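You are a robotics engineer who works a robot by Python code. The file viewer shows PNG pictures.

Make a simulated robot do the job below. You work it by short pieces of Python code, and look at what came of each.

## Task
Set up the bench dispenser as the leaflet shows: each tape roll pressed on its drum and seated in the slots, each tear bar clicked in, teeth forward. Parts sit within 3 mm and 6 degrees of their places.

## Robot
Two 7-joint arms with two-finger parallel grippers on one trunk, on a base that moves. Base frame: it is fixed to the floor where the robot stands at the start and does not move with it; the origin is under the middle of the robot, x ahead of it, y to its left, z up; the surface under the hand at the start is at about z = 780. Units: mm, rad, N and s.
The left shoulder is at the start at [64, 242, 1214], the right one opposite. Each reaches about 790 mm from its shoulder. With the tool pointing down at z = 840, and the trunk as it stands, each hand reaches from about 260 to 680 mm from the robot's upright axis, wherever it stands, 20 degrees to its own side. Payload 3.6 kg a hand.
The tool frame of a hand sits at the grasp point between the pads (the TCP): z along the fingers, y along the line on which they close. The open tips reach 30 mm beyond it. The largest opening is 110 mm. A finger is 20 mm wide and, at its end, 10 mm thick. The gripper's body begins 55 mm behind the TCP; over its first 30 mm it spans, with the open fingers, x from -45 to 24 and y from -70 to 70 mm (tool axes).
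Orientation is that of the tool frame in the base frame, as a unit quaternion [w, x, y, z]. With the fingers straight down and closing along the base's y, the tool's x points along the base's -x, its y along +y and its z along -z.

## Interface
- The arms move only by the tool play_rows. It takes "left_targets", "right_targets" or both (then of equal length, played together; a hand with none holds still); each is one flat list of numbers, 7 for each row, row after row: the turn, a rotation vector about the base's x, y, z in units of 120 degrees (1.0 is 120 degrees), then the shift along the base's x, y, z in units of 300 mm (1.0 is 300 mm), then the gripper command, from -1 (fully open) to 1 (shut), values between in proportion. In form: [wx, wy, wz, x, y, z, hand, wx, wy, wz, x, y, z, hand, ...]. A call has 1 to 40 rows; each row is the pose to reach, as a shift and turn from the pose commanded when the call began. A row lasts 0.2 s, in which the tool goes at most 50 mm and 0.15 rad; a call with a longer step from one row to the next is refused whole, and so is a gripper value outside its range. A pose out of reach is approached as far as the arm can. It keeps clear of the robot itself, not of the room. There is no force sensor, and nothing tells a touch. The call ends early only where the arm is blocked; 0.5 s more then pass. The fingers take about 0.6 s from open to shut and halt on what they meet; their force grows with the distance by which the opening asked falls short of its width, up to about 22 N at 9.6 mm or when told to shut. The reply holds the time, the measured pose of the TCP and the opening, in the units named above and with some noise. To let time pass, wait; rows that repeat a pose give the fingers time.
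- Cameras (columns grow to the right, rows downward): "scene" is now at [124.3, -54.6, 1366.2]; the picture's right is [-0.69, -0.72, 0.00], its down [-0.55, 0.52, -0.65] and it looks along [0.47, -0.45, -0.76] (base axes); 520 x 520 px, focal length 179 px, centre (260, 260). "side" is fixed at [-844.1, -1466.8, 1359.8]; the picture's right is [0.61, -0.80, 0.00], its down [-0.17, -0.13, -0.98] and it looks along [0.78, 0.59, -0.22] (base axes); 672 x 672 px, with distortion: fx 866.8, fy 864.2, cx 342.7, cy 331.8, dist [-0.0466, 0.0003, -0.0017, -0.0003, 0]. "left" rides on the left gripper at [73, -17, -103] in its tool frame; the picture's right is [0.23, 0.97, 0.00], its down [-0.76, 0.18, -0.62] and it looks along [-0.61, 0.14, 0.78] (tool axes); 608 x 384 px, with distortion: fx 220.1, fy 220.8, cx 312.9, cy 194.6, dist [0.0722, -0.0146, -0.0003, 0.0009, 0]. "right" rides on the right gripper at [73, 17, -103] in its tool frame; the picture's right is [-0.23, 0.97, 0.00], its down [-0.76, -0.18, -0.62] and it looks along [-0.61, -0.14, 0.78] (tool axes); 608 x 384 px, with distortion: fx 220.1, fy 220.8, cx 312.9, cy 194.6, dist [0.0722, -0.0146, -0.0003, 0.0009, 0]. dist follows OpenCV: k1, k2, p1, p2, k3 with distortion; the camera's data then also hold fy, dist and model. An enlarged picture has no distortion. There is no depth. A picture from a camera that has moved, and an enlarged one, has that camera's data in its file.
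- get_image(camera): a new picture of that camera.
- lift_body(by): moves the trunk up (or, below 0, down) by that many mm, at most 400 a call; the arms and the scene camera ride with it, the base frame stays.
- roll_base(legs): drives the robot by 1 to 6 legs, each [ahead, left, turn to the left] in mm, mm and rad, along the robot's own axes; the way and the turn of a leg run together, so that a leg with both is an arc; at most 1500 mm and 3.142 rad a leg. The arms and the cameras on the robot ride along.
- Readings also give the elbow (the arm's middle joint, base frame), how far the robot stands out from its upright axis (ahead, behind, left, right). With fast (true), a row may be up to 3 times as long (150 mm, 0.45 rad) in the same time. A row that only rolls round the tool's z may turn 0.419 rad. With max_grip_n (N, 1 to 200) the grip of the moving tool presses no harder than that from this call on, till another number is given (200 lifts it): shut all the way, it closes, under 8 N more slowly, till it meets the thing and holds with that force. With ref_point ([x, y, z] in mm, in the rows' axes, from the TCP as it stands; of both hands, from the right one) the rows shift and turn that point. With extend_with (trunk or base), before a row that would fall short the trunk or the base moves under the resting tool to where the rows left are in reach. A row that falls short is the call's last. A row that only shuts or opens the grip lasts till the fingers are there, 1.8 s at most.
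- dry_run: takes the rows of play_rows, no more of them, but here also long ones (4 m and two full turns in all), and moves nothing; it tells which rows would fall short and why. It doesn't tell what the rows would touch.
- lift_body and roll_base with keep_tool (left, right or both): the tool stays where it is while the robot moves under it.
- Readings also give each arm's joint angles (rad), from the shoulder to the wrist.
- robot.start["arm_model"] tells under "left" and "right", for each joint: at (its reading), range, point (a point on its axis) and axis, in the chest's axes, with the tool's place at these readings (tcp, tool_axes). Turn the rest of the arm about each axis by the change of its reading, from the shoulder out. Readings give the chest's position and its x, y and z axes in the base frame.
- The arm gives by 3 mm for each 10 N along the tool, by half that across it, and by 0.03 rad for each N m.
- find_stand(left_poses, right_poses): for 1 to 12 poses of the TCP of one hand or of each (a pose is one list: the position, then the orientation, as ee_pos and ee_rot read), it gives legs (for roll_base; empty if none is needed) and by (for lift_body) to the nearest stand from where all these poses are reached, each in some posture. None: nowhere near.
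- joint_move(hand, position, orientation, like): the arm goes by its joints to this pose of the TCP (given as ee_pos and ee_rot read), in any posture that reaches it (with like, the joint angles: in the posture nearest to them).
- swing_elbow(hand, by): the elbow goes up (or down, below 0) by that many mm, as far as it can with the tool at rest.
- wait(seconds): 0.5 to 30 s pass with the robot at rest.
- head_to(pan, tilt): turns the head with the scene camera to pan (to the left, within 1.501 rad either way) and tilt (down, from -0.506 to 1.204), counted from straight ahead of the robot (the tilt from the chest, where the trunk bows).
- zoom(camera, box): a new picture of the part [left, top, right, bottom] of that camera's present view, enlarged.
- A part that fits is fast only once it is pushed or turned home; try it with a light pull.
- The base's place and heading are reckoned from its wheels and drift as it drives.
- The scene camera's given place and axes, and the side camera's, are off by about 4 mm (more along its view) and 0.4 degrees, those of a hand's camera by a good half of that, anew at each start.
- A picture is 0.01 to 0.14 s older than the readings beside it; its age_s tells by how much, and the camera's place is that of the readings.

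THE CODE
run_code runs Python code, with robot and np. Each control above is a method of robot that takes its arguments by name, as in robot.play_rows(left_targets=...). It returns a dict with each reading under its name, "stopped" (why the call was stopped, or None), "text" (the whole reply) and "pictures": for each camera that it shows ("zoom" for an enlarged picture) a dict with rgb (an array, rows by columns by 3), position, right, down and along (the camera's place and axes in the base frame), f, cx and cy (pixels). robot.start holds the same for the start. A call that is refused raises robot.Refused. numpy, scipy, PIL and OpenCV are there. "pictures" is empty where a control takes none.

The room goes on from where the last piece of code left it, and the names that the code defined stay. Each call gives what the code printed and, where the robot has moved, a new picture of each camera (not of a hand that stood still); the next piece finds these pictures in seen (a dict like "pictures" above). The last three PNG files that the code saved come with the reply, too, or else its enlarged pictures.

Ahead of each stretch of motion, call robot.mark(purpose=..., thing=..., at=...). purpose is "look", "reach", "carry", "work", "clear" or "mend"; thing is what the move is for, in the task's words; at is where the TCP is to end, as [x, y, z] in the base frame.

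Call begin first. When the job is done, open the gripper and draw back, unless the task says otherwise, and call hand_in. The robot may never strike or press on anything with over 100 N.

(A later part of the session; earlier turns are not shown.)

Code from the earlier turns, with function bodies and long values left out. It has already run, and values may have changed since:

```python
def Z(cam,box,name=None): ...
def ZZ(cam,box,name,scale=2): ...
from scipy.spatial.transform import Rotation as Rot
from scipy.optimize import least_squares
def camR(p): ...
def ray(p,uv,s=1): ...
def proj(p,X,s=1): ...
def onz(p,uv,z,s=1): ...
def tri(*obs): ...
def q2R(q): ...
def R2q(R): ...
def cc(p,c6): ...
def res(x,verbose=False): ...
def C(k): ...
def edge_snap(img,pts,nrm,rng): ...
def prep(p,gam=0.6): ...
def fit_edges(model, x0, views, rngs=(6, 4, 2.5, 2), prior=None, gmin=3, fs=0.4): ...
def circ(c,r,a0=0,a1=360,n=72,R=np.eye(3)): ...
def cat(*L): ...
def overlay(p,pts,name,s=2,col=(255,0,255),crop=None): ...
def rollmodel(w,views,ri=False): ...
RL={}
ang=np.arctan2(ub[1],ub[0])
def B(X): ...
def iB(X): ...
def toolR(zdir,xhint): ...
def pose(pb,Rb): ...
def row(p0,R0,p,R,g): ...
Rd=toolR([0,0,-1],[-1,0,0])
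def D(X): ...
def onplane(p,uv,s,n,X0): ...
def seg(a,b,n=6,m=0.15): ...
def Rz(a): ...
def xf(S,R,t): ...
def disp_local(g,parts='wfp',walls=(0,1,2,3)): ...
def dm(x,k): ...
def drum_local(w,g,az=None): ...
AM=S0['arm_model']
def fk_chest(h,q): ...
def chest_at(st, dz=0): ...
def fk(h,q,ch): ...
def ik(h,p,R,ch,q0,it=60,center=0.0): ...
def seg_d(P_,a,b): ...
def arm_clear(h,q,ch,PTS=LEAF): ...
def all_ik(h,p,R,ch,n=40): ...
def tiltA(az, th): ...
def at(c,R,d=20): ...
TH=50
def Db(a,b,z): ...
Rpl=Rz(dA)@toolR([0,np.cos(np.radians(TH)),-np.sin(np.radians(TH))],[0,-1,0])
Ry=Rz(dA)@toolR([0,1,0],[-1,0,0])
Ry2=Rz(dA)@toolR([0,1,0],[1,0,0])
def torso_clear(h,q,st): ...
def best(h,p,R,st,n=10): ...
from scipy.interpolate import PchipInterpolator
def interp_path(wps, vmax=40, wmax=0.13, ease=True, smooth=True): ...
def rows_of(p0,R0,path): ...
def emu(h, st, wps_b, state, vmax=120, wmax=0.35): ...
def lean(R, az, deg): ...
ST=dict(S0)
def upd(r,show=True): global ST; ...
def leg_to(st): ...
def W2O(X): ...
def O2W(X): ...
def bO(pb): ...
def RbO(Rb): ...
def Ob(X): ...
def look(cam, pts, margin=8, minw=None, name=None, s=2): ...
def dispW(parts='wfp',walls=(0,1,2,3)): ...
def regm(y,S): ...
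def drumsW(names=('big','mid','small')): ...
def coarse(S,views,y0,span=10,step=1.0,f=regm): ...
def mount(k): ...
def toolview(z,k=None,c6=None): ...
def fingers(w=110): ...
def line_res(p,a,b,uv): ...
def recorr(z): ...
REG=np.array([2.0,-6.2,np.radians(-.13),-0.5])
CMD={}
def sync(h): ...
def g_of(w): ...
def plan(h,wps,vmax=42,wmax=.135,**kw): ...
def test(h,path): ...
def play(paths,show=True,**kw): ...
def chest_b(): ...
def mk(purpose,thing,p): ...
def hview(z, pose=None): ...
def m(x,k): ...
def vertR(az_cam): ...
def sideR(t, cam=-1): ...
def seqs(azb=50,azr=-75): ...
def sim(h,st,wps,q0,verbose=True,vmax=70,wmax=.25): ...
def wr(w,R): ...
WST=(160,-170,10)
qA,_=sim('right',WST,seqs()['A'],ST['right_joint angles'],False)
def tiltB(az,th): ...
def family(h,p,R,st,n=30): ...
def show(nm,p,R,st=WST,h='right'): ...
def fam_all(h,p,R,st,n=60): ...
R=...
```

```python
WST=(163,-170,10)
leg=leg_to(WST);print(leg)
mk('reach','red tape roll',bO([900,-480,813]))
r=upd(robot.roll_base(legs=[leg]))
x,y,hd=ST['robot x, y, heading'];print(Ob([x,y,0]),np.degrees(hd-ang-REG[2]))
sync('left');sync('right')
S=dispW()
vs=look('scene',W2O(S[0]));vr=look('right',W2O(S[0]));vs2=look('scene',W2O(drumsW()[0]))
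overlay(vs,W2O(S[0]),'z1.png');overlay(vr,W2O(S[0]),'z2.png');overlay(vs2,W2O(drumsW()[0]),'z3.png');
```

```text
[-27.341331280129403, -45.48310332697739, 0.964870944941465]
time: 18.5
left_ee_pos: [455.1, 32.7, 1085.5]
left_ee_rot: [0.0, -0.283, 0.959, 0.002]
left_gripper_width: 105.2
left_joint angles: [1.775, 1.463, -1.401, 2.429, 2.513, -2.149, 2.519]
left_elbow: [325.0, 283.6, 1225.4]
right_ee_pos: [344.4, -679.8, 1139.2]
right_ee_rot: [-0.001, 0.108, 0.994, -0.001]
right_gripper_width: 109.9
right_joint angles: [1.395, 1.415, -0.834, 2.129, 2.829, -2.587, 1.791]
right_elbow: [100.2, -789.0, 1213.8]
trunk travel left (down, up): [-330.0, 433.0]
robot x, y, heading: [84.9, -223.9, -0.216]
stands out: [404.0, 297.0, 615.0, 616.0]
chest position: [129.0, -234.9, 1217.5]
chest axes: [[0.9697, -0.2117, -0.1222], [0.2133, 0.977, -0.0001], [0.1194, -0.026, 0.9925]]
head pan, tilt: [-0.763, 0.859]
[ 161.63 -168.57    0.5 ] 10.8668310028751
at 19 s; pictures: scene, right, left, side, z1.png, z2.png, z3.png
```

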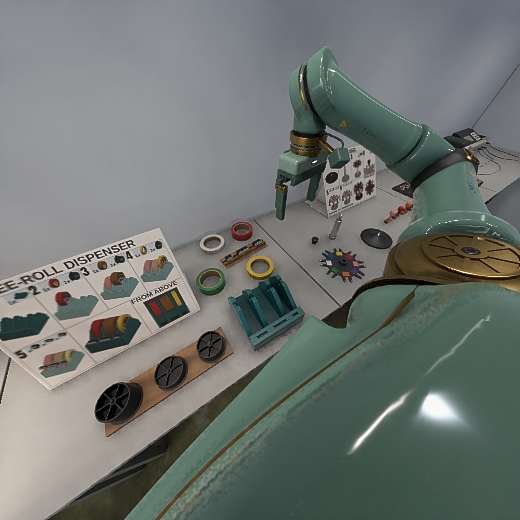

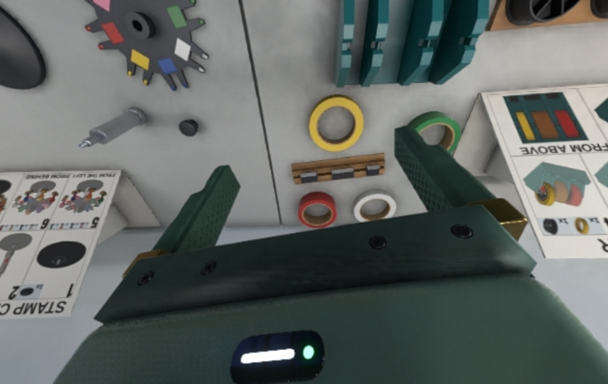

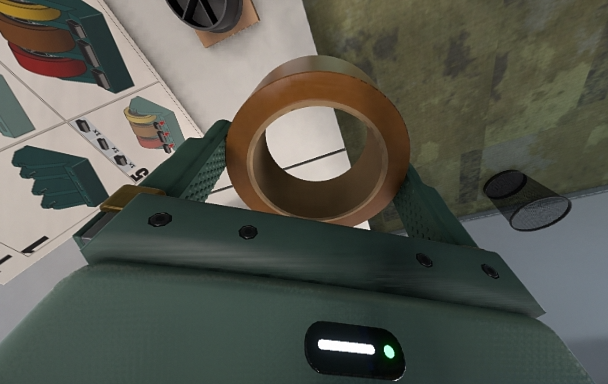

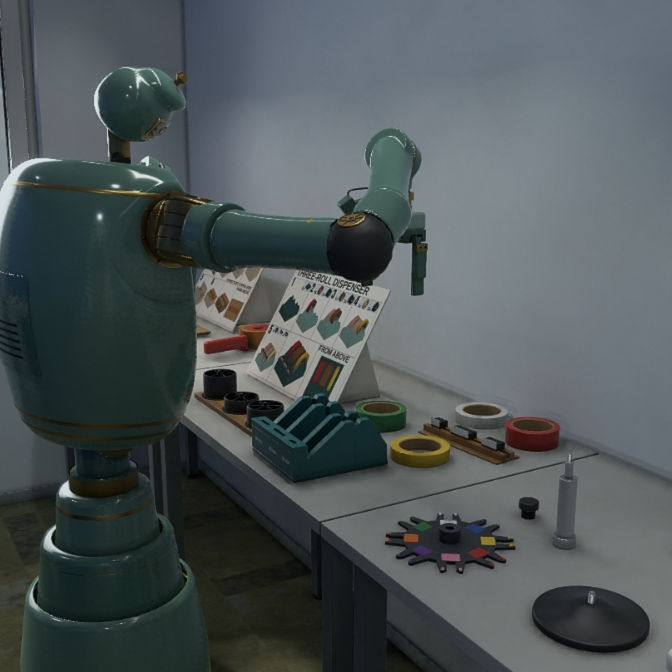

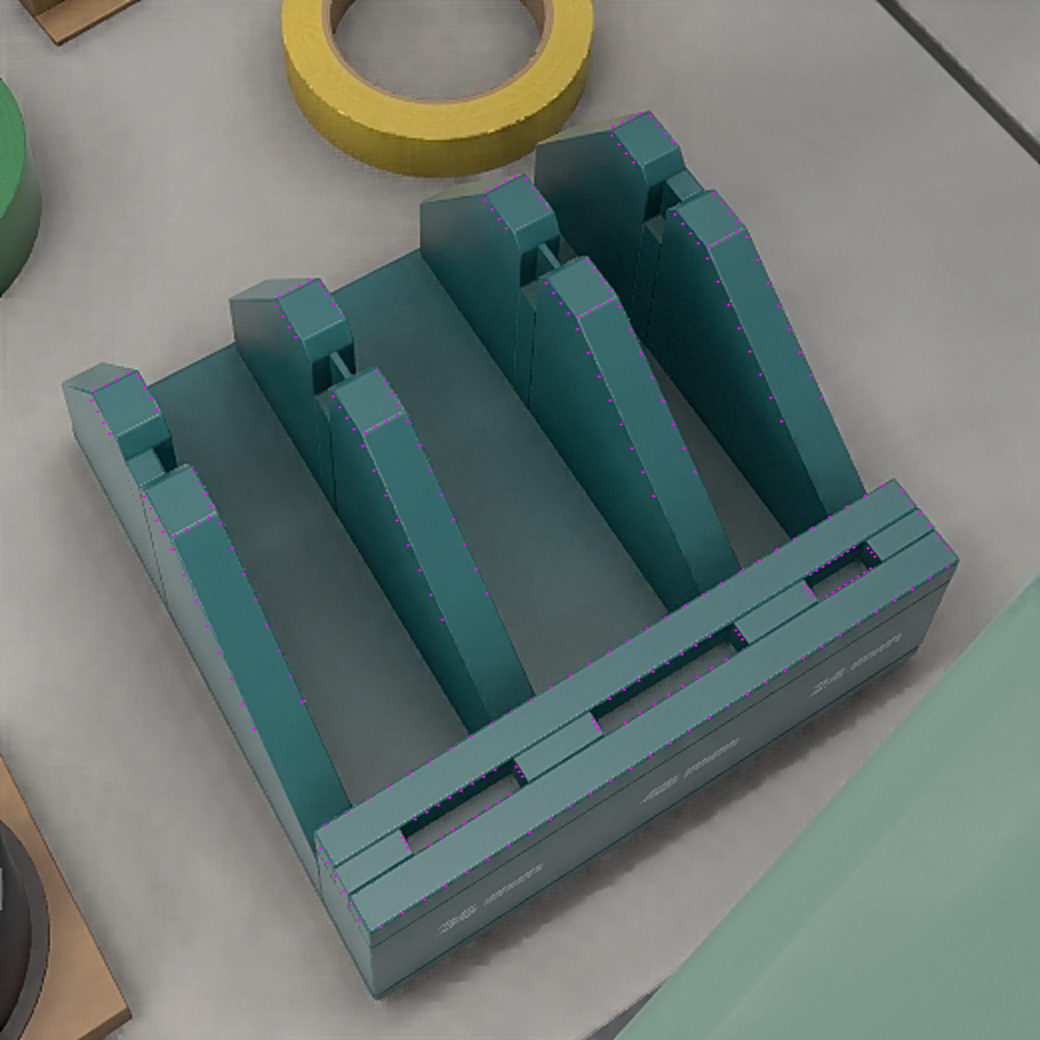

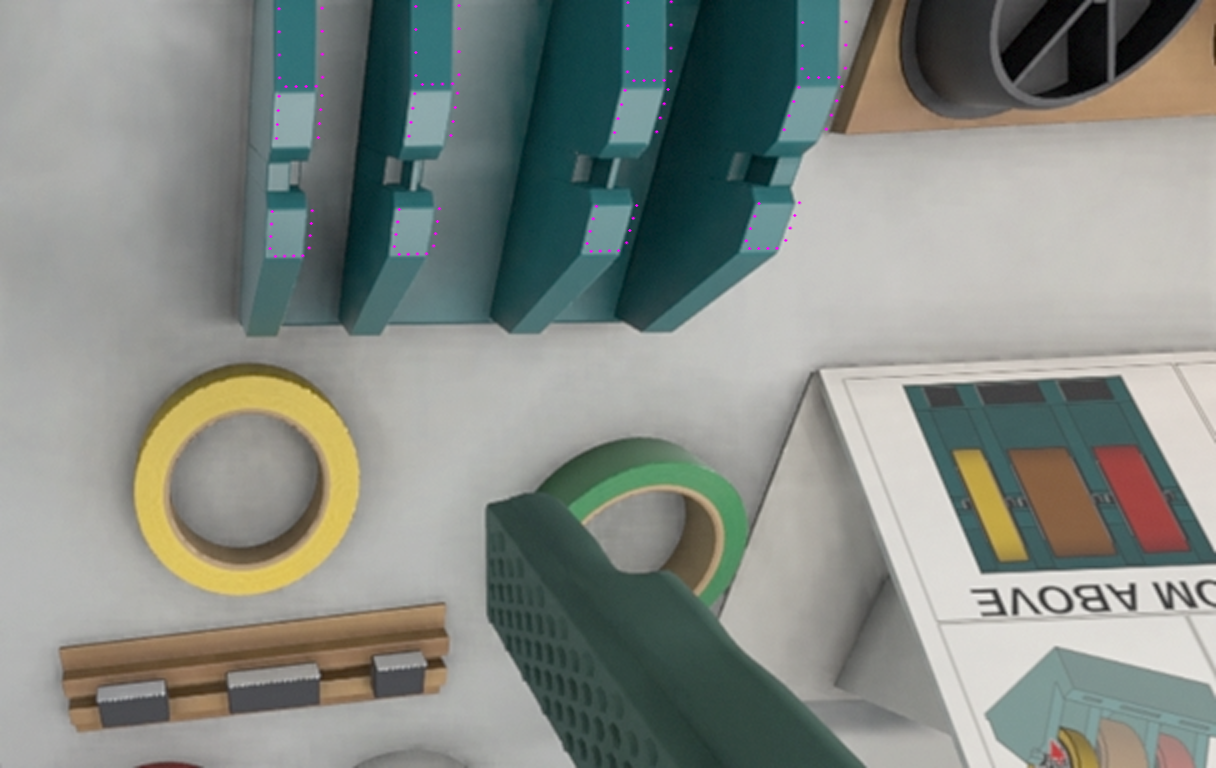

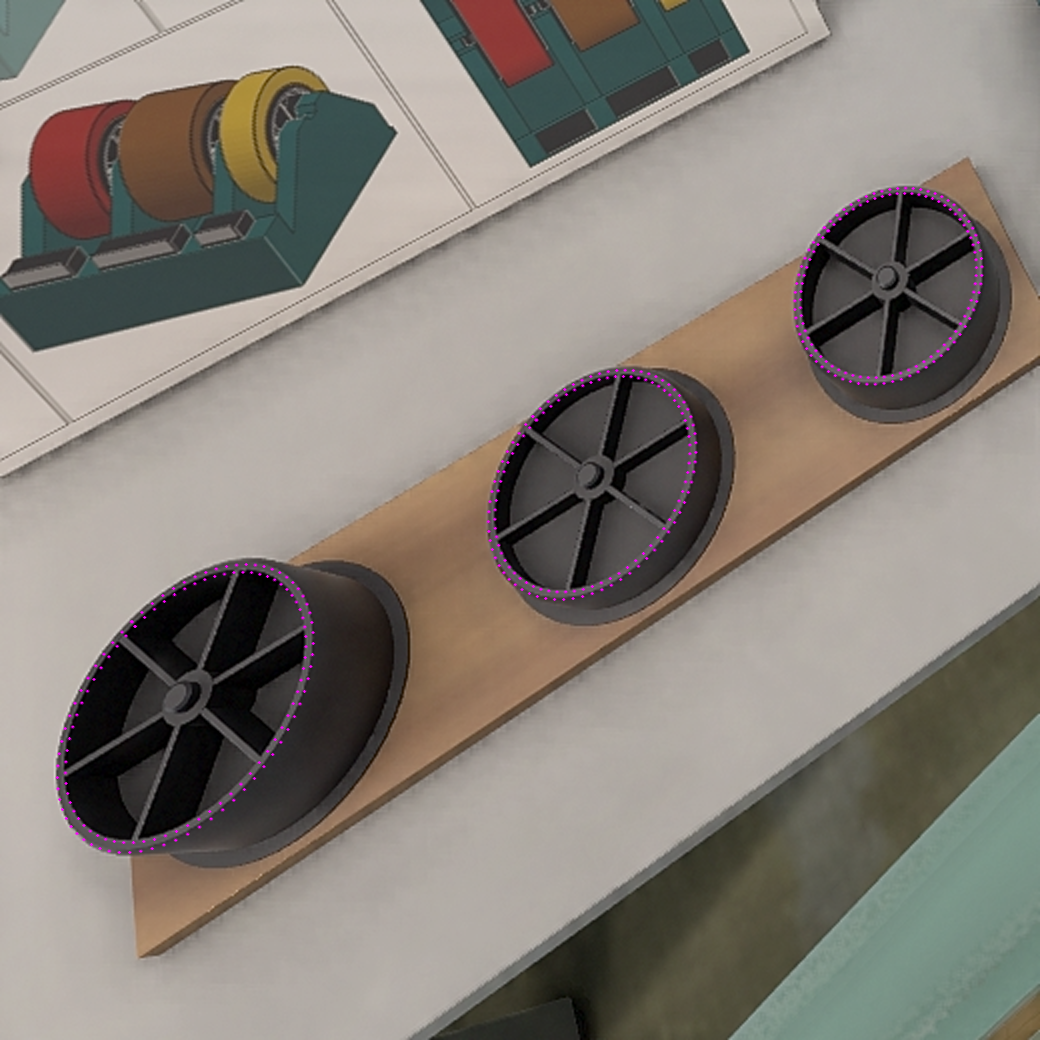

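```python
Sd=drumsW()
y,q=fit_edges(lambda y,k:regm(y,S if k!='d' else Sd),REG,{'s':vs,'d':vs2},rngs=(4,3,2,2)); print('scene',y,np.degrees(y[2]),q); ys=y
y,q=fit_edges(lambda y,k:regm(y,dispW('w')),REG+[0,-1.5,0,0],{'r':vr},rngs=(4,3,2,2)); print('right',y,np.degrees(y[2]),q)
REG=ys.copy(); REG[3]=0
c0=W2O(RL['red'][:3]); zr=look('right',circ(c0,150)[0]); zs=look('scene',np.r_[circ(c0,60)[0],circ(W2O(RL['yel'][:3]),60)[0]])
for nm,v in(('r',zr),('s',zs)):
    for n,w in(('red',36),('yel',24)):
        V={nm:v};x,q=fit_edges(lambda x,k:cat(rollmodel(w,V)(x,k),circ(x[:3],x[4])),[*W2O(RL[n][:3]),RL[n][3],37.85],V,rngs=(4,3,2,2),prior=lambda x:np.array([(x[2]-778-w)*20]));print(nm,n,Ob(x[:3]),x[3:],q)
overlay(zr,np.zeros((0,3)),'z1.png');overlay(zs,np.zeros((0,3)),'z2.png')
xx,yy,hd=ST['robot x, y, heading']; WST=(*Ob([xx,yy,0])[:2],np.degrees(hd-ang-REG[2]));print(WST)
for az in(-120,-105,-90,-75,-60):
    R=tiltA(az,TH);show('red drum %d'%az,at([499,-155,815],R),R,WST)
```

```text
scene [ 1.86 -6.65 -0.    0.59] -0.22176294787110248 (np.float64(0.20280058215459676), np.float64(0.9036496350364963), 685)
right [ 2.07 -8.53 -0.01  1.  ] -0.28963998892497045 (np.float64(0.20851660408406475), np.float64(0.839622641509434), 106)
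r red [ 916.63 -484.97  814.  ] [51.82 37.99] (np.float64(0.30049821324937875), np.float64(0.8418079096045198), 177)
r yel [ 681.02 -439.07  802.  ] [54.68 37.85] (np.float64(2.8623210255318554e-05), np.float64(1.0), 1)
s red [ 914.27 -482.9   814.  ] [51.66 37.83] (np.float64(0.3155891654490066), np.float64(0.8636363636363636), 176)
s yel [ 680.36 -439.1   802.  ] [54.73 37.69] (np.float64(0.30086811951125036), np.float64(0.8), 165)
(np.float64(161.5345207953142), np.float64(-168.72064212325472), np.float64(10.958593950746202))
red drum -120 17
    [ 1.49 -0.29 -2.36  1.    2.84 -2.07  1.01] el [ 527. -233. 1133.] torso 75
    [ 1.16 -0.12 -1.71  1.    2.75 -2.84  1.69] el [ 514. -278. 1054.] torso 78
    [ 1.16 -0.12 -1.71  1.    2.75 -2.84  1.69] el [ 514. -278. 1054.] torso 78
red drum -105 26
    [ 1.54 -0.38 -2.45  1.07  2.76 -2.01  0.86] el [ 516. -210. 1147.] torso 63
    [ 1.2  -0.17 -1.83  1.07  2.69 -2.84  1.55] el [ 513. -265. 1062.] torso 74
    [ 1.2  -0.17 -1.83  1.07  2.69 -2.84  1.55] el [ 513. -265. 1062.] torso 74
red drum -90 22
    [ 1.52 -0.38 -2.38  1.19  2.57 -2.07  0.85] el [ 514. -209. 1143.] torso 62
    [ 1.22 -0.19 -1.91  1.19  2.61 -2.84  1.44] el [ 512. -259. 1066.] torso 72
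    [ 1.22 -0.19 -1.91  1.19  2.61 -2.84  1.44] el [ 512. -259. 1066.] torso 72
red drum -75 20
    [ 1.5  -0.37 -2.33  1.32  2.39 -2.14  0.85] el [ 514. -212. 1138.] torso 63
    [ 1.23 -0.2  -1.98  1.32  2.5  -2.84  1.33] el [ 513. -258. 1069.] torso 73
    [ 1.23 -0.2  -1.98  1.32  2.5  -2.84  1.33] el [ 513. -258. 1069.] torso 73
red drum -60 23
    [ 1.45 -0.32 -2.28  1.47  2.22 -2.27  0.86] el [ 518. -223. 1126.] torso 68
    [ 1.24 -0.19 -2.04  1.47  2.37 -2.84  1.23] el [ 515. -261. 1070.] torso 75
    [ 1.24 -0.19 -2.04  1.47  2.37 -2.84  1.23] el [ 515. -261. 1070.] torso 75
at 19 s; pictures: z1.png, z2.png
```

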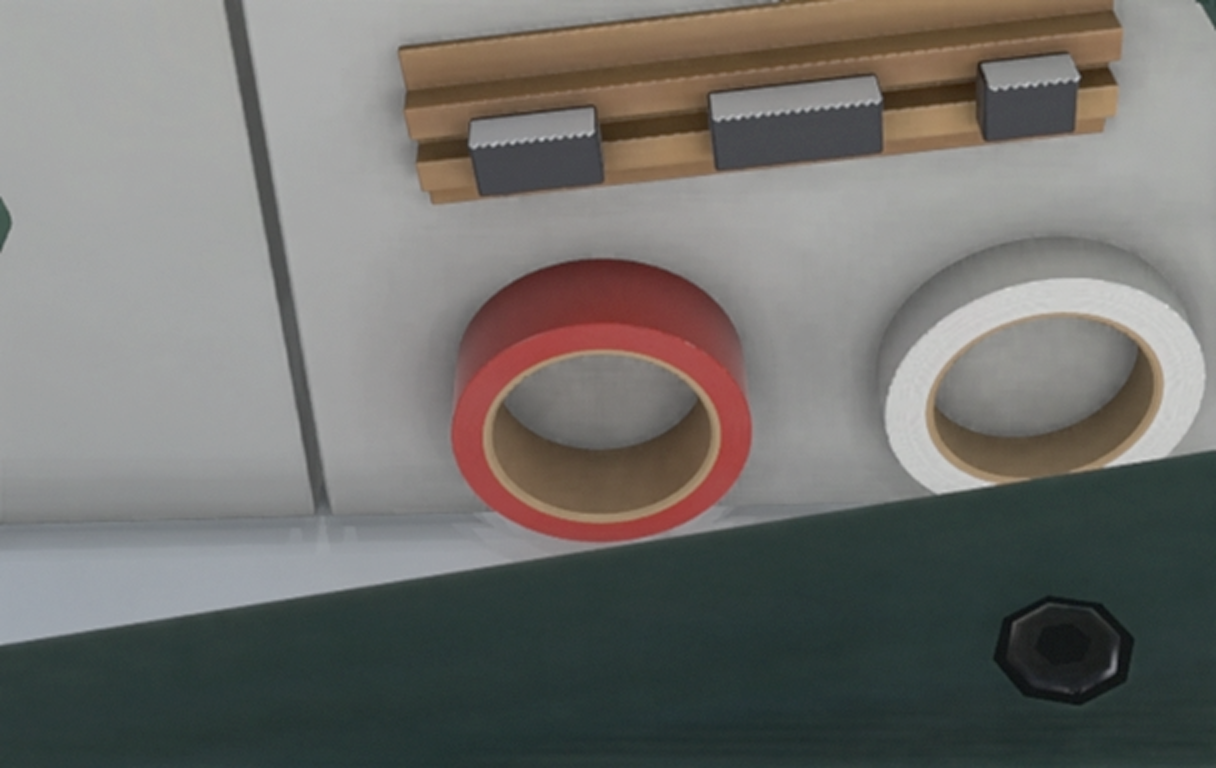

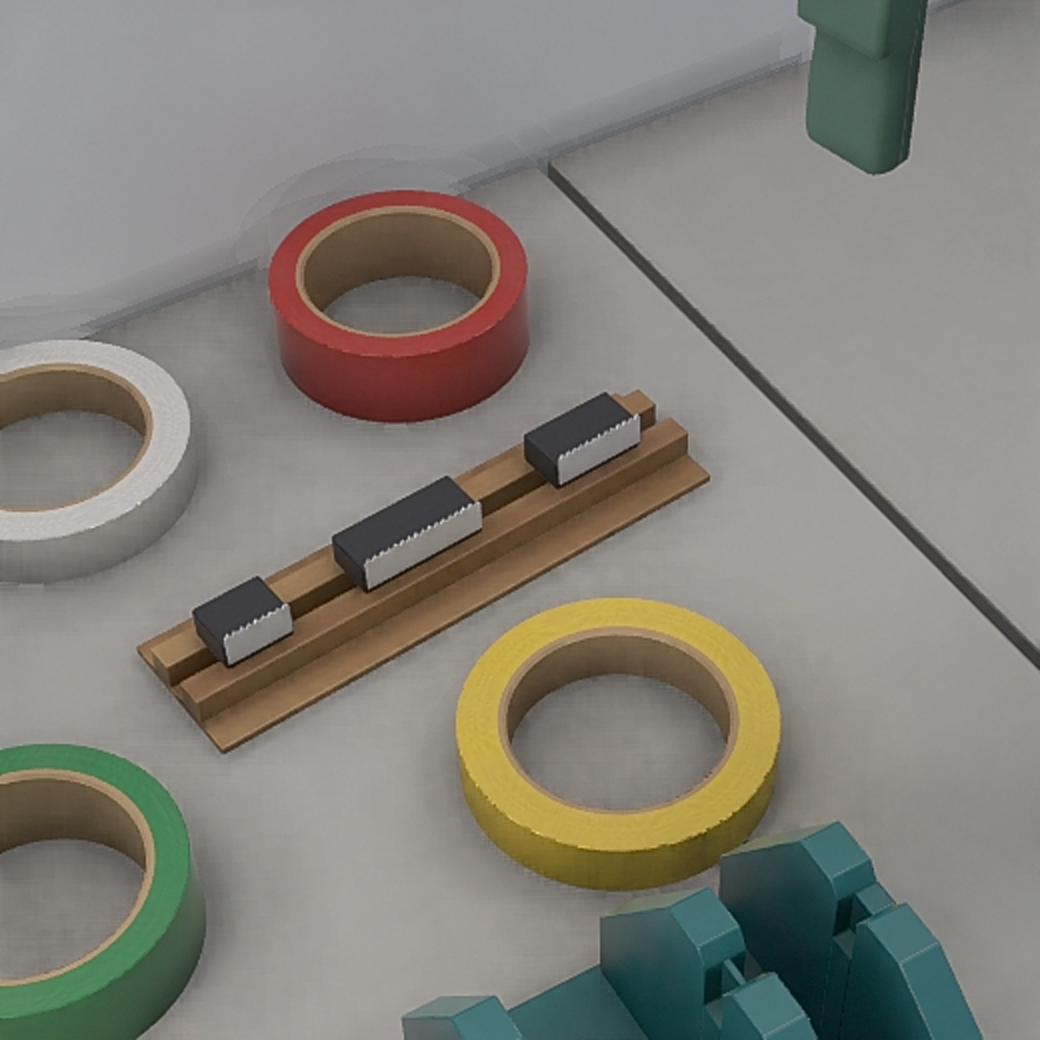

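```python
# bars: top back corners, from the scene and right pictures
for n,a,b in(('36 back-left',(525,437),(604,182)),('36 back-right',(607,393),(480,195)),('48 back-left',(333,540),(884,151)),('48 back-right',(448,477),(718,169)),('24 back-left',(193,613),(1076,131)),('24 back-right',(259,577),(988,141))):
    X,e=tri((zs,a,2),(zr,b,2));print(n,Ob(X),e)
def jpath(h,qs,n=8,ch=None):
    ch=ch or chest_b(); qs=np.array(qs); T=np.r_[0,np.cumsum(np.abs(np.diff(qs,axis=0)).max(1))]; f=PchipInterpolator(T,qs)
    return [fk(h,f(t),ch)[:2] for t in np.linspace(0,T[-1],n+1)[1:-1]]
def toO(w): return [(bO(x[0]),RbO(x[1]),*x[2:]) for x in w]
def simr(wps,q0,verbose=True,h='right',every=3):
    ch=chest_b();q=np.array(q0,float);p0,R0,pts,_=fk(h,q,ch);worst=0;path=interp_path([(p0,R0,0)]+[(np.array(w[0],float),w[1],0) for w in wps],25,.08,ease=False)
    for i,(p,R,g) in enumerate(path):
        q,e,er=ik(h,p,R,ch,q);pts=fk(h,q,ch)[2];worst=max(worst,e)
        if verbose and (i%every==0 or i==len(path)-1): print(p.round(),R[:,2].round(1),q,'e',round(e),'wr',pts[5].round(),'el',pts[3].round(),'lf',round(arm_clear(h,q,ch)),'to',round(torso_clear(h,q,WST)))
    return q
Rp=tiltA(-12,TH);cred=np.array([915.5,-484,800.5])
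w1=[([690,-490,1050],lean(Rz(np.pi/2)@Rd,-45,20)),(at(cred+[-12,3,62],Rp),Rp)]
q1=simr(w1,ST['right_joint angles'])
q2=simr([(at(cred,Rp),Rp),(at(cred+[-5,0,70],Rp),Rp)],q1,False)
Rq=tiltA(-58,TH);cdr=np.array([499.2,-154.7,814.5])
q3,e,_=ik('right',at(cdr+[0,0,55],Rq),Rq,chest_b(),[1.6,-.28,-2.2,1.6,2.3,-2.3,.9]);print(q2,q3,e)
qm=(q2+q3)/2+[.15,0,-.2,.3,0,.1,0]
w2=jpath('right',[q2,qm,q3],8)+[(at(cdr+[0,0,55],Rq),Rq)]
q3s=simr(w2,q2,every=2)
```

```text
36 back-left [ 814.61 -481.73  803.85] [0.85 0.85]
36 back-right [ 818.05 -520.82  804.18] [0.64 0.64]
48 back-left [ 805.62 -395.16  804.46] [1.13 1.13]
48 back-right [ 810.59 -446.14  804.76] [0.72 0.72]
24 back-left [ 800.3  -337.11  804.8 ] [1.15 1.15]
24 back-right [ 802.06 -363.93  806.14] [1.1 1.1]
[ 585. -487. 1138.] [ 0. -0. -1.] [ 1.39  1.4  -0.83  2.12  2.83 -2.62  1.74] e 0 wr [ 584. -483. 1328.] el [ 405. -678. 1212.] lf 399 to 196
[ 598. -488. 1128.] [ 0.  -0.1 -1. ] [ 1.35  1.35 -0.82  2.11  2.8  -2.69  1.58] e 0 wr [ 594. -473. 1317.] el [ 417. -672. 1204.] lf 384 to 196
[ 613. -489. 1115.] [ 0.1 -0.1 -1. ] [ 1.27  1.3  -0.78  2.1   2.74 -2.76  1.39] e 0 wr [ 604. -463. 1303.] el [ 428. -665. 1192.] lf 367 to 196
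[ 632. -490. 1099.] [ 0.1 -0.2 -1. ] [ 1.16  1.24 -0.7   2.08  2.67 -2.84  1.2 ] e 0 wr [ 614. -455. 1285.] el [ 438. -657. 1174.] lf 349 to 194
[ 652. -490. 1082.] [ 0.1 -0.2 -1. ] [ 1.05  1.18 -0.63  2.05  2.52 -2.84  0.93] e 0 wr [ 625. -449. 1266.] el [ 446. -647. 1153.] lf 331 to 192
[ 674. -490. 1064.] [ 0.2 -0.2 -1. ] [ 0.93  1.09 -0.52  2.02  2.34 -2.84  0.62] e 0 wr [ 636. -445. 1244.] el [ 452. -634. 1125.] lf 314 to 187
[ 697. -490. 1044.] [ 0.3 -0.3 -0.9] [ 0.81  0.97 -0.39  1.98  2.11 -2.84  0.28] e 0 wr [ 646. -441. 1220.] el [ 456. -614. 1088.] lf 297 to 178
[ 724. -489. 1021.] [ 0.4 -0.3 -0.9] [ 0.67  0.72 -0.19  1.94  1.71 -2.84 -0.18] e 0 wr [ 655. -433. 1189.] el [ 455. -565. 1027.] lf 277 to 155
[ 754. -488.  995.] [ 0.5 -0.3 -0.8] [ 0.61  0.62 -0.15  1.88  1.15 -2.41 -0.85] e 0 wr [ 668. -429. 1154.] el [ 448. -541. 1002.] lf 260 to 140
[ 787. -486.  966.] [ 0.5 -0.3 -0.8] [ 0.61  0.7  -0.3   1.77  0.92 -1.99 -1.2 ] e 0 wr [ 683. -429. 1114.] el [ 445. -560. 1014.] lf 247 to 149
[ 823. -483.  934.] [ 0.6 -0.3 -0.7] [ 0.65  0.74 -0.44  1.62  0.74 -1.62 -1.49] e 0 wr [ 703. -433. 1072.] el [ 450. -564. 1022.] lf 236 to 153
[ 862. -480.  899.] [ 0.7 -0.2 -0.7] [ 0.71  0.73 -0.57  1.41  0.59 -1.26 -1.78] e 0 wr [ 727. -440. 1027.] el [ 462. -557. 1027.] lf 233 to 154
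[ 889. -478.  875.] [ 0.7 -0.2 -0.6] [ 0.78  0.69 -0.66  1.22  0.52 -1.01 -1.98] e 0 wr [ 746. -448.  997.] el [ 475. -544. 1030.] lf 237 to 153
[ 0.81  0.69 -0.67  1.2   0.54 -1.01 -2.01] [ 1.61 -0.32 -2.22  1.63  2.34 -2.31  0.92] 6.718036253961036e-06
[ 895. -456.  887.] [ 0.7 -0.1 -0.7] [ 0.81  0.67 -0.66  1.23  0.57 -1.04 -1.99] e 0 wr [ 753. -433. 1011.] el [ 483. -535. 1032.] lf 222 to 153
[ 891. -407.  895.] [ 0.7 -0.1 -0.7] [ 0.82  0.61 -0.66  1.28  0.61 -1.11 -1.95] e 0 wr [ 751. -398. 1022.] el [ 488. -520. 1027.] lf 188 to 148
[ 883. -359.  902.] [ 0.7  0.  -0.7] [ 0.83  0.55 -0.65  1.33  0.65 -1.16 -1.91] e 0 wr [ 745. -364. 1032.] el [ 492. -504. 1021.] lf 154 to 142
[ 873. -311.  908.] [ 0.7  0.1 -0.7] [ 0.83  0.5  -0.65  1.37  0.68 -1.2  -1.86] e 0 wr [ 737. -331. 1039.] el [ 494. -486. 1015.] lf 117 to 136
[ 861. -263.  914.] [ 0.7  0.2 -0.7] [ 0.83  0.43 -0.66  1.4   0.71 -1.24 -1.81] e 0 wr [ 729. -298. 1046.] el [ 497. -467. 1010.] lf 79 to 129
[ 842. -218.  920.] [ 0.6  0.2 -0.7] [ 0.84  0.36 -0.66  1.43  0.75 -1.33 -1.75] e 0 wr [ 718. -264. 1057.] el [ 499. -445. 1006.] lf 43 to 122
[ 815. -176.  926.] [ 0.6  0.3 -0.7] [ 0.83  0.3  -0.67  1.48  0.79 -1.42 -1.68] e 0 wr [ 701. -232. 1067.] el [ 497. -427. 1000.] lf 20 to 113
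[ 785. -138.  929.] [ 0.6  0.3 -0.8] [ 0.81  0.24 -0.68  1.53  0.83 -1.49 -1.6 ] e 0 wr [ 680. -204. 1073.] el [ 492. -409.  993.] lf 23 to 104
[ 750. -103.  929.] [ 0.5  0.4 -0.8] [ 0.8   0.17 -0.7   1.58  0.87 -1.61 -1.5 ] e 0 wr [ 657. -174. 1079.] el [ 485. -388.  987.] lf 46 to 93
[711. -72. 926.] [ 0.4  0.4 -0.8] [ 0.77  0.09 -0.72  1.61  0.91 -1.74 -1.38] e 0 wr [ 632. -144. 1083.] el [ 476. -365.  980.] lf 73 to 81
[666. -51. 921.] [ 0.3  0.4 -0.9] [ 0.73  0.04 -0.74  1.67  0.97 -1.88 -1.26] e 0 wr [ 602. -123. 1085.] el [ 462. -349.  971.] lf 102 to 68
[619. -43. 910.] [ 0.3  0.3 -0.9] [ 0.67 -0.04 -0.77  1.71  1.02 -2.11 -1.05] e 0 wr [ 568.  -99. 1084.] el [ 441. -328.  961.] lf 133 to 50
[575. -40. 894.] [ 0.2  0.2 -1. ] [ 0.59 -0.12 -0.79  1.71  1.07 -2.34 -0.84] e 0 wr [ 538.  -77. 1076.] el [ 415. -307.  951.] lf 157 to 29
[544. -50. 880.] [ 0.2  0.1 -1. ] [ 0.49 -0.2  -0.79  1.72  1.08 -2.6  -0.62] e 0 wr [ 511.  -62. 1066.] el [ 382. -290.  942.] lf 176 to 7
[523. -66. 871.] [ 0.2 -0.1 -1. ] [ 0.37 -0.3  -0.75  1.72  1.02 -2.84 -0.48] e 0 wr [ 491.  -51. 1057.] el [ 341. -268.  937.] lf 190 to -25
[507. -84. 865.] [ 0.2 -0.2 -1. ] [ 0.23 -0.38 -0.7   1.72  0.7  -2.84 -0.56] e 8 wr [ 472.  -47. 1042.] el [ 298. -254.  937.] lf 198 to -69
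[ 498. -102.  864.] [ 0.2 -0.3 -0.9] [ 0.16 -0.38 -0.71  1.71  0.5  -2.84 -0.55] e 21 wr [ 458.  -48. 1023.] el [ 279. -257.  934.] lf 200 to -82
[ 493. -118.  866.] [ 0.3 -0.4 -0.9] [ 0.12 -0.38 -0.74  1.7   0.33 -2.84 -0.5 ] e 21 wr [ 442.  -44. 1012.] el [ 266. -259.  933.] lf 208 to -90
[ 492. -130.  870.] [ 0.3 -0.5 -0.8] [ 0.1  -0.38 -0.77  1.67  0.2  -2.84 -0.43] e 18 wr [ 431.  -37. 1003.] el [ 260. -260.  933.] lf 213 to -94
[ 491. -139.  878.] [ 0.4 -0.6 -0.7] [ 0.09 -0.38 -0.8   1.65  0.07 -2.84 -0.36] e 14 wr [419. -30. 997.] el [ 256. -260.  933.] lf 220 to -96
[ 491. -142.  882.] [ 0.4 -0.6 -0.6] [ 0.08 -0.38 -0.81  1.63  0.01 -2.84 -0.32] e 14 wr [415. -26. 992.] el [ 254. -260.  933.] lf 221 to -97
at 19 s; pictures: none, as the robot has not moved
```

```python
def fkv(h,Q,ch):
    m=AM[h];Q=np.atleast_2d(Q);N=len(Q);R=np.tile(np.eye(3),(N,1,1));t=np.zeros((N,3));pts=[];axs=[]
    for i in range(7):
        a=np.array(m['axis'][i]);a=a/np.linalg.norm(a);p=np.array(m['point'][i]);K=np.array([[0,-a[2],a[1]],[a[2],0,-a[0]],[-a[1],a[0],0]])
        pts.append(R@p+t);axs.append(R@a);d=(Q[:,i]-m['at'][i])[:,None,None]
        Ri=np.eye(3)+np.sin(d)*K+(1-np.cos(d))*(K@K);t=t+np.einsum('nij,nj->ni',R,p-Ri@p);R=R@Ri
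    c,Rc=ch;return (R@np.array(m['tcp'])+t)@Rc.T+c,Rc@R@np.array(m['tool_axes']).T,np.stack(pts,1)@Rc.T+c,np.stack(axs,1)@Rc.T
def sbox(X,lo,hi):
    d=np.maximum(np.array(lo)-X,X-np.array(hi));return np.linalg.norm(np.maximum(d,0),axis=-1)+np.minimum(d.max(-1),0)
OBS={'disp':873,'drums':848,'extra':[]}
def sdf(X):
    u,v,z=X[...,0],X[...,1],X[...,2]
    d2=np.maximum.reduce([-.87*(u-636)+.493*(z-778),z-1046,.989*(u-832)+.15*(z-778)]);dv_=np.maximum(-172-v,v-254)
    leaf=np.hypot(np.maximum(d2,0),np.maximum(dv_,0))+np.minimum(np.maximum(d2,dv_),0)
    L=[sbox(X,[388,-2000,700],[990,2000,778]),985-u,leaf,sbox(X,[418,-442,700],[615,-255,846]),sbox(X,[490,-442,700],[602,-255,OBS['disp']]),sbox(X,[452,-202,700],[545,128,OBS['drums']]),sbox(X,[620,-560,700],[985,-185,814]),sbox(X,[640,-800,700],[760,-700,930])]
    for lo,hi in OBS['extra']: L.append(sbox(X,lo,hi))
    return np.minimum.reduce(L)
def hand_spheres(h,w=110):
    s=1 if h=='right' else -1
    return [([0,y,-78],30) for y in(-40,0,40)]+[([-28,0,-82],24),([81,19*s,-112],22),([0,0,-125],40)]+[([0,y*(w/2+7),z],12) for y in(-1,1) for z in(-40,-10,20)]
def roll_spheres(c,axis,R=53,w=36):
    a=np.array(axis,float);e1=np.cross(a,[0,1,0]);e1/=np.linalg.norm(e1);e2=np.cross(a,e1)
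    return [(np.array(c)+(R-12)*(np.cos(t)*e1+np.sin(t)*e2)+a*s*(w/2-10),14) for t in np.arange(8)*np.pi/4 for s in(-1,1)]
def opt_path(h,q0,p1,R1,q1g,sph,N=12,mar=30,elz=None,via=None,wn=6,verbose=True,st=None):
    ch=chest_b();st=st or WST;rg=np.array(AM[h]['range']);q0=np.array(q0,float);q1,_,_=ik(h,np.array(p1,float),R1,ch,q1g)
    sc=np.array([s[0] for s in sph],float);sr=np.array([s[1] for s in sph]);tt=np.arange(1,N+1)/N
    Q0=q0+(q1-q0)*tt[:,None]
    if via is not None: Q0+=np.sin(np.pi*tt)[:,None]*np.array(via)
    Rt=Rz(np.radians(st[2]));mg=mar*np.clip(np.minimum(tt,1-tt)*6+.2,0,1)
    def f(x):
        Q=np.r_[q0[None],x.reshape(N,7)];p,R,pts,axs=fkv(h,Q,ch);dQ=np.diff(Q,axis=0)
        Qm=(Q[1:]+Q[:-1])/2;pm,_,ptm,axm=fkv(h,Qm,ch)
        J=np.concatenate([np.cross(axm,pm[:,None]-ptm)/300,axm],2).transpose(0,2,1);nl=np.linalg.svd(J)[2][:,-1];nl=nl*np.sign(nl@np.array([1,.01,-1,0,0,0,0])+1e-12)[:,None]
        X=p[1:,None]+np.einsum('nij,kj->nki',R[1:],sc)
        A=np.stack([pts[1:,3],(pts[1:,2]+pts[1:,3])/2,pts[1:,4],(pts[1:,4]+pts[1:,5])/2,pts[1:,5]],1);ar=np.array([55,50,48,40,45])
        XA=np.concatenate([X,A],1);rr=np.r_[sr,ar];d=sdf(XA)-rr
        Lr=(XA-[st[0],st[1],0])@Rt;dt=(np.hypot((Lr[...,0]-25)/150,Lr[...,1]/175)-1)*155-rr
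        lim=np.maximum(0,.25-np.minimum(Q[1:]-rg[:,0],rg[:,1]-Q[1:]));lim[:,5]=np.maximum(0,np.abs(Q[1:,5])-2.45);lim[:,3]=np.maximum(0,Q[1:,3]-2.36);lim[:,1]*=.4
        r=[dQ.ravel()*.6,np.diff(dQ,axis=0).ravel()*2,np.diff(p,axis=0).ravel()/160,np.diff(p,2,axis=0).ravel()/60,(nl*dQ).sum(1)*wn,np.maximum(0,mg[:,None]-d).ravel()/12,np.maximum(0,25-dt).ravel()/25,lim.ravel()*4,(p[-1]-p1)*.5,Rot.from_matrix(R[-1]@R1.T).as_rotvec()*100]
        if elz is not None: r.append([(pts[-1,3,2]-elz)/40])
        f.info=(d.min(1),dt.min(1),p,R,pts,Q);return np.concatenate(r)
    s=least_squares(f,Q0.ravel(),max_nfev=40);f(s.x);d,dt,p,R,pts,Q=f.info
    if verbose:
        for i in range(1,N+1): print(p[i].round(),R[i][:,2].round(1),Q[i],'el',pts[i,3].round(),'d',round(d[i-1]),'to',round(dt[i-1]))
    return [(p[i],R[i]) for i in range(1,N)]+[(np.array(p1,float),R1)],Q[-1]
import time;t0=time.time()
w1,q1=opt_path('right',ST['right_joint angles'],at(cred+[-12,3,62],Rp),Rp,[1.2,.85,-1.4,1.3,.7,-1,-1.6],hand_spheres('right'),elz=1130);print(time.time()-t0)
q2=simr(w1+[(at(cred,Rp),Rp),(at(cred+[-5,0,60],Rp),Rp)],ST['right_joint angles'],False);print(q2)
ax_t=Rp.T@np.array([0,0,1.]);red_s=hand_spheres('right',103)+roll_spheres(np.array([0,0,20])-ax_t*4.5,ax_t)
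OBS['drums']=836
w2,q3=opt_path('right',q2,at(cdr+[0,0,55],Rq),Rq,[1.6,-.28,-2.2,1.6,2.3,-2.3,.9],red_s,N=14,via=[0,.1,0,.5,0,0,0])
print(simr(w2,q2,False))
```

```text
[ 595. -497. 1122.] [ 0.   0.1 -1. ] [ 1.28  1.5  -0.8   2.11  2.57 -2.27  1.67] el [ 379. -689. 1216.] d 213 to 195
[ 614. -505. 1102.] [ 0.2  0.1 -1. ] [ 1.21  1.56 -0.83  2.11  2.32 -1.97  1.52] el [ 361. -695. 1222.] d 188 to 194
[ 638. -511. 1080.] [ 0.3  0.1 -1. ] [ 1.17  1.6  -0.89  2.12  2.08 -1.7   1.34] el [ 353. -697. 1224.] d 167 to 193
[ 665. -513. 1057.] [ 0.4  0.1 -0.9] [ 1.13  1.59 -0.96  2.11  1.84 -1.46  1.14] el [ 354. -697. 1221.] d 152 to 193
[ 694. -512. 1033.] [ 0.5  0.1 -0.9] [ 1.09  1.56 -1.02  2.07  1.61 -1.27  0.91] el [ 363. -694. 1211.] d 144 to 194
[ 725. -509. 1009.] [ 0.6  0.1 -0.8] [ 1.05  1.49 -1.06  2.01  1.39 -1.13  0.66] el [ 379. -688. 1196.] d 141 to 194
[ 755. -505.  985.] [ 0.6  0.1 -0.8] [ 1.02  1.4  -1.1   1.92  1.19 -1.03  0.37] el [ 398. -679. 1177.] d 117 to 194
[ 786. -499.  961.] [ 0.7  0.  -0.7] [ 1.02  1.3  -1.15  1.81  1.02 -0.96  0.06] el [ 419. -665. 1157.] d 82 to 192
[ 814. -494.  937.] [ 0.7  0.  -0.7] [ 1.05  1.19 -1.22  1.68  0.89 -0.92 -0.29] el [ 441. -647. 1140.] d 53 to 190
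[ 841. -488.  915.] [ 0.7 -0.  -0.7] [ 1.11  1.09 -1.32  1.54  0.78 -0.88 -0.67] el [ 465. -625. 1128.] d 35 to 187
[ 866. -483.  894.] [ 0.7 -0.1 -0.7] [ 1.19  0.98 -1.45  1.39  0.71 -0.86 -1.07] el [ 490. -600. 1123.] d 30 to 184
[ 889. -478.  875.] [ 0.7 -0.2 -0.6] [ 1.27  0.86 -1.61  1.22  0.65 -0.84 -1.48] el [ 514. -569. 1121.] d 37 to 180
8.669146299362183
[ 1.19  0.84 -1.47  1.17  0.65 -0.83 -1.58]
[ 855. -438.  891.] [ 0.7  0.  -0.7] [ 1.18  0.95 -1.4   1.42  0.91 -0.88 -1.4 ] el [ 495. -592. 1119.] d 22 to 183
[ 812. -396.  910.] [ 0.6  0.2 -0.8] [ 1.18  1.02 -1.35  1.61  1.15 -0.93 -1.2 ] el [ 484. -608. 1129.] d 30 to 186
[ 769. -354.  927.] [ 0.5  0.3 -0.8] [ 1.2   1.04 -1.34  1.74  1.37 -1.02 -1.02] el [ 481. -614. 1136.] d 42 to 187
[ 729. -315.  941.] [ 0.3  0.4 -0.9] [ 1.25  1.02 -1.34  1.83  1.56 -1.14 -0.83] el [ 488. -609. 1141.] d 55 to 188
[ 692. -277.  952.] [ 0.2  0.4 -0.9] [ 1.32  0.96 -1.38  1.87  1.73 -1.29 -0.64] el [ 505. -592. 1146.] d 49 to 186
[ 660. -243.  958.] [ 0.   0.3 -1. ] [ 1.41  0.84 -1.45  1.88  1.86 -1.46 -0.43] el [ 529. -562. 1155.] d 31 to 183
[ 633. -214.  959.] [-0.1  0.2 -1. ] [ 1.51  0.69 -1.56  1.86  1.98 -1.63 -0.22] el [ 555. -519. 1169.] d 29 to 177
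[ 609. -192.  954.] [-0.1 -0.  -1. ] [ 1.61  0.51 -1.69  1.81  2.08 -1.79 -0.01] el [ 575. -465. 1187.] d 37 to 167
[ 588. -176.  946.] [-0.  -0.3 -1. ] [ 1.69  0.32 -1.84  1.77  2.16 -1.91  0.19] el [ 584. -406. 1206.] d 39 to 151
[ 569. -164.  937.] [ 0.1 -0.4 -0.9] [ 1.74  0.13 -1.97  1.72  2.23 -1.99  0.37] el [ 581. -349. 1218.] d 41 to 133
[ 550. -156.  926.] [ 0.2 -0.5 -0.8] [ 1.76 -0.03 -2.07  1.69  2.28 -2.04  0.51] el [ 570. -301. 1222.] d 41 to 114
[ 531. -151.  913.] [ 0.2 -0.6 -0.8] [ 1.76 -0.16 -2.16  1.67  2.31 -2.07  0.63] el [ 556. -264. 1219.] d 30 to 97
[ 512. -146.  899.] [ 0.3 -0.6 -0.7] [ 1.74 -0.27 -2.23  1.65  2.33 -2.09  0.72] el [ 540. -234. 1210.] d 19 to 82
[ 491. -142.  882.] [ 0.4 -0.6 -0.6] [ 1.7  -0.39 -2.3   1.63  2.33 -2.11  0.8 ] el [ 520. -205. 1198.] d 7 to 64
[ 1.69 -0.38 -2.29  1.63  2.33 -2.13  0.81]
at 19 s; pictures: none, as the robot has not moved
```

```python
path=plan('right',toO(w1),vmax=42,wmax=.14);t=test('right',path);print(t)
if 'every row' in t[1]:
    mk('reach','red tape roll',bO(at(cred,Rp))); r=play({'right':path})
    c0=bO([915.5,-484,814]); zr=look('right',circ(c0,62)[0]); hr=hview(zr)
    def m(x,k): return cat(circ(x[:3],x[3]),circ(x[:3],x[4]))
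    y0=coarse(m([*c0,51.7,37.85],0),{'r':hr},[0,0,0,0],6,1.)
    x,q=fit_edges(m,[*(c0+[y0[0],y0[1],0]),51.7,37.85],{'r':hr},rngs=(6,4,2,2),prior=lambda x:np.array([(x[4]-37.85)*30]));print(x,Ob(x[:3]),q);xr=x
    overlay(hr,np.r_[m(x,0)[0],circ(x[:3]-[0,0,36],x[4])[0],xf(fingers(),q2R(ST['right_ee_rot']),CMD['right'][0])[0]],'z1.png')
    zs=look('side',np.array([iB([740,-480,780]),iB([990,-480,1000])]),name='z2.png',s=1.5)
```

```text
(29, 'every row is in reach')
right rows 29 t 24.8 at [ 888.37 -477.69  874.5 ] err [-0.15  0.12 -0.86] rot err deg [ 0.21  0.22 -0.15] w 109.9 elbow [ 504.75 -571.52 1106.  ] q [1.182, 0.859, -1.454, 1.222, 0.649, -0.866, -1.567] chest z 1217.4
[ 651.15 -810.48  813.14   52.     37.85] [ 913.82 -483.03  813.14] (np.float64(0.16018885718888806), np.float64(0.9701492537313433), 134)
at 25 s; pictures: scene, right, side, z1.png, z2.png
```

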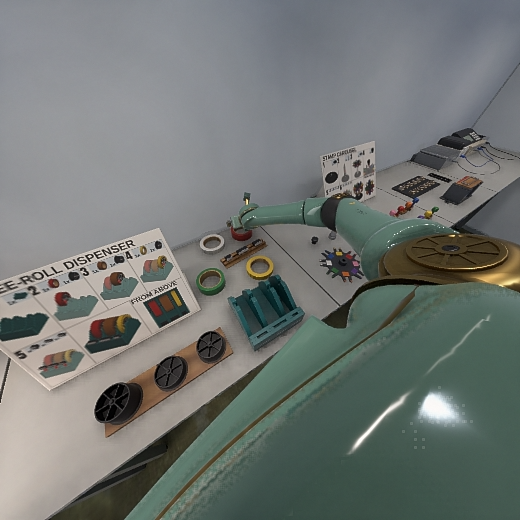

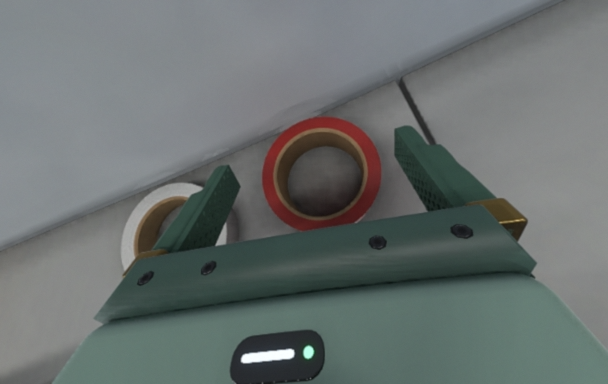

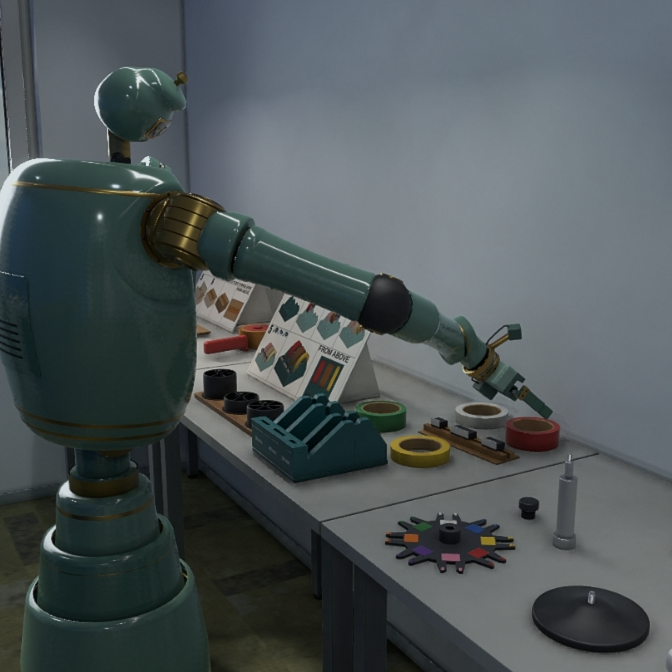

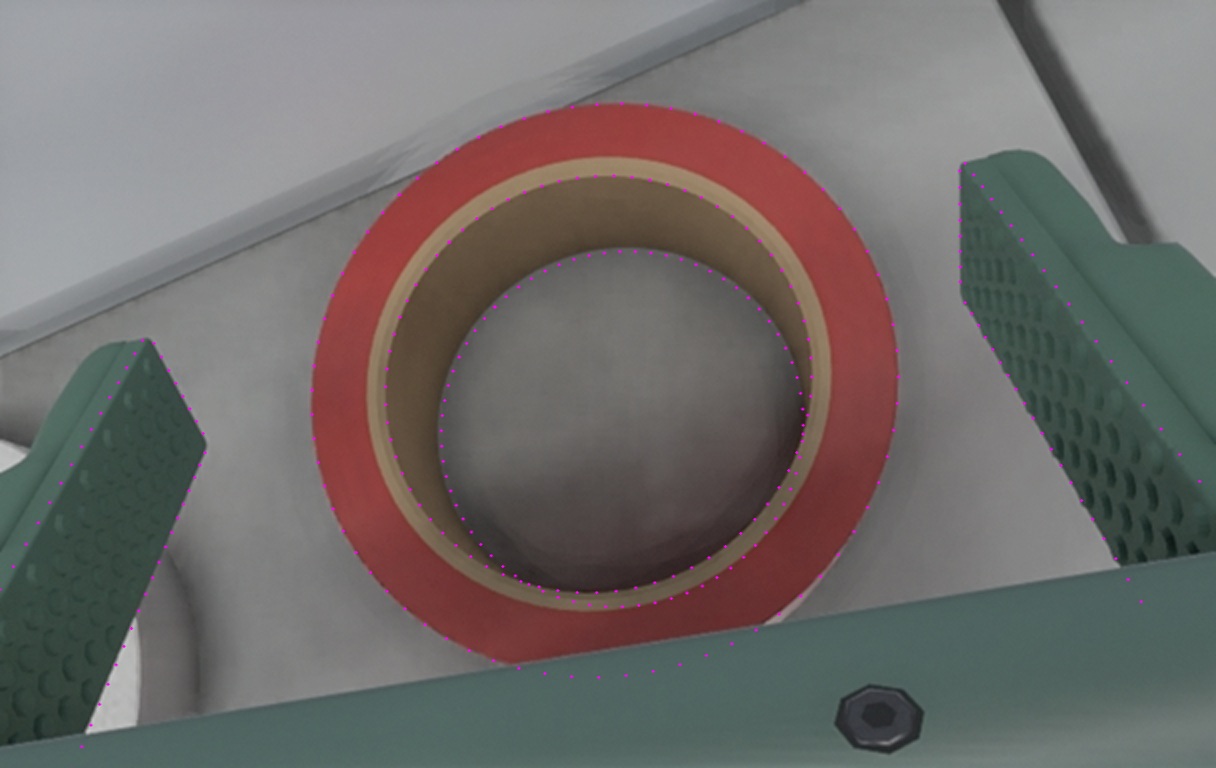

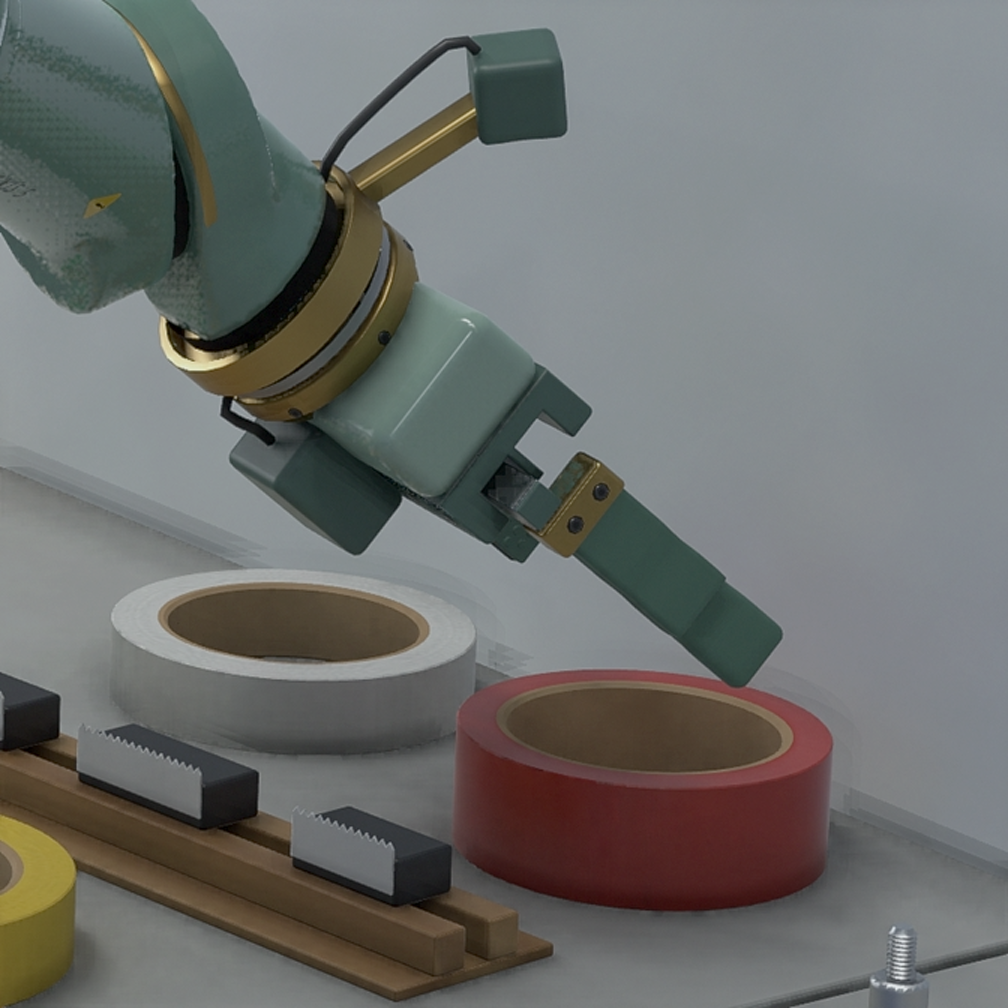

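```python
RO=RbO(Rp); c=np.array([xr[0],xr[1],800.3]); tp=at(c,RO)
path=plan('right',[(tp+[0,0,32],RO),(tp,RO)],vmax=22)
path+=[(tp,RO,-1.),(tp,RO,1.0)]
r=play({'right':path})
zr=look('right',circ(xr[:3],66)[0]); zt=toolview(zr)
def roll_in_tool(zt,c,axis,R,w,ri=37.85,rngs=(6,4,2,2),fixR=None,bottom=True):
    # top face centre c and axis (towards the top face) in the tool frame
    a=np.array(axis,float);e1=np.cross([0,1,0],a);e1/=np.linalg.norm(e1);R0=np.array([e1,np.cross(a,e1),a]).T
    def Rm(x): return R0@Rot.from_rotvec([x[3],x[4],0]).as_matrix()
    def m(x,k):
        L=[circ(x[:3],x[5],R=Rm(x),n=90),circ(x[:3],ri,R=Rm(x),n=90)]
        if bottom: L.append(circ(x[:3]-Rm(x)[:,2]*w,x[6],R=Rm(x),n=90))
        return cat(*L)
    x,q=fit_edges(m,[*c,0,0,R,ri+.3],{'t':zt},rngs=rngs,prior=lambda x:np.array([(x[6]-ri-.3)*2]+([(x[5]-fixR)*30] if fixR else [])),gmin=5)
    return x,Rm(x),q,m(x,0)[0]
RT=q2R(ST['right_ee_rot'])
x,Rm_,q,pts=roll_in_tool(zt,RT.T@(xr[:3]-CMD['right'][0]),RT.T@[0,0,1.],52,36);print(x,'axis in bench',B(RT@Rm_[:,2])*57.3,q)
overlay(zt,np.r_[pts,fingers(ST['right_gripper_width'])[0]],'z1.png')
zs=look('side',np.array([iB([740,-480,780]),iB([990,-480,950])]),name='z2.png',s=1.5)
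```

```text
right rows 6 t 27.5 at [ 899.78 -481.92  815.8 ] err [ 0.94 -2.08  2.64] rot err deg [-0.09  0.08 -0.03] w 103.2 elbow [ 518.46 -532.6  1078.2 ] q [1.112, 0.716, -1.468, 0.935, 0.529, -0.667, -1.581] chest z 1217.4
[ 7.99 -0.37 12.71  0.    0.01 52.09 38.65] axis in bench [-0.43  0.18 57.3 ] (np.float64(0.2245534302110308), np.float64(0.9098712446351931), 233)
at 28 s; pictures: scene, right, side, z1.png, z2.png
```

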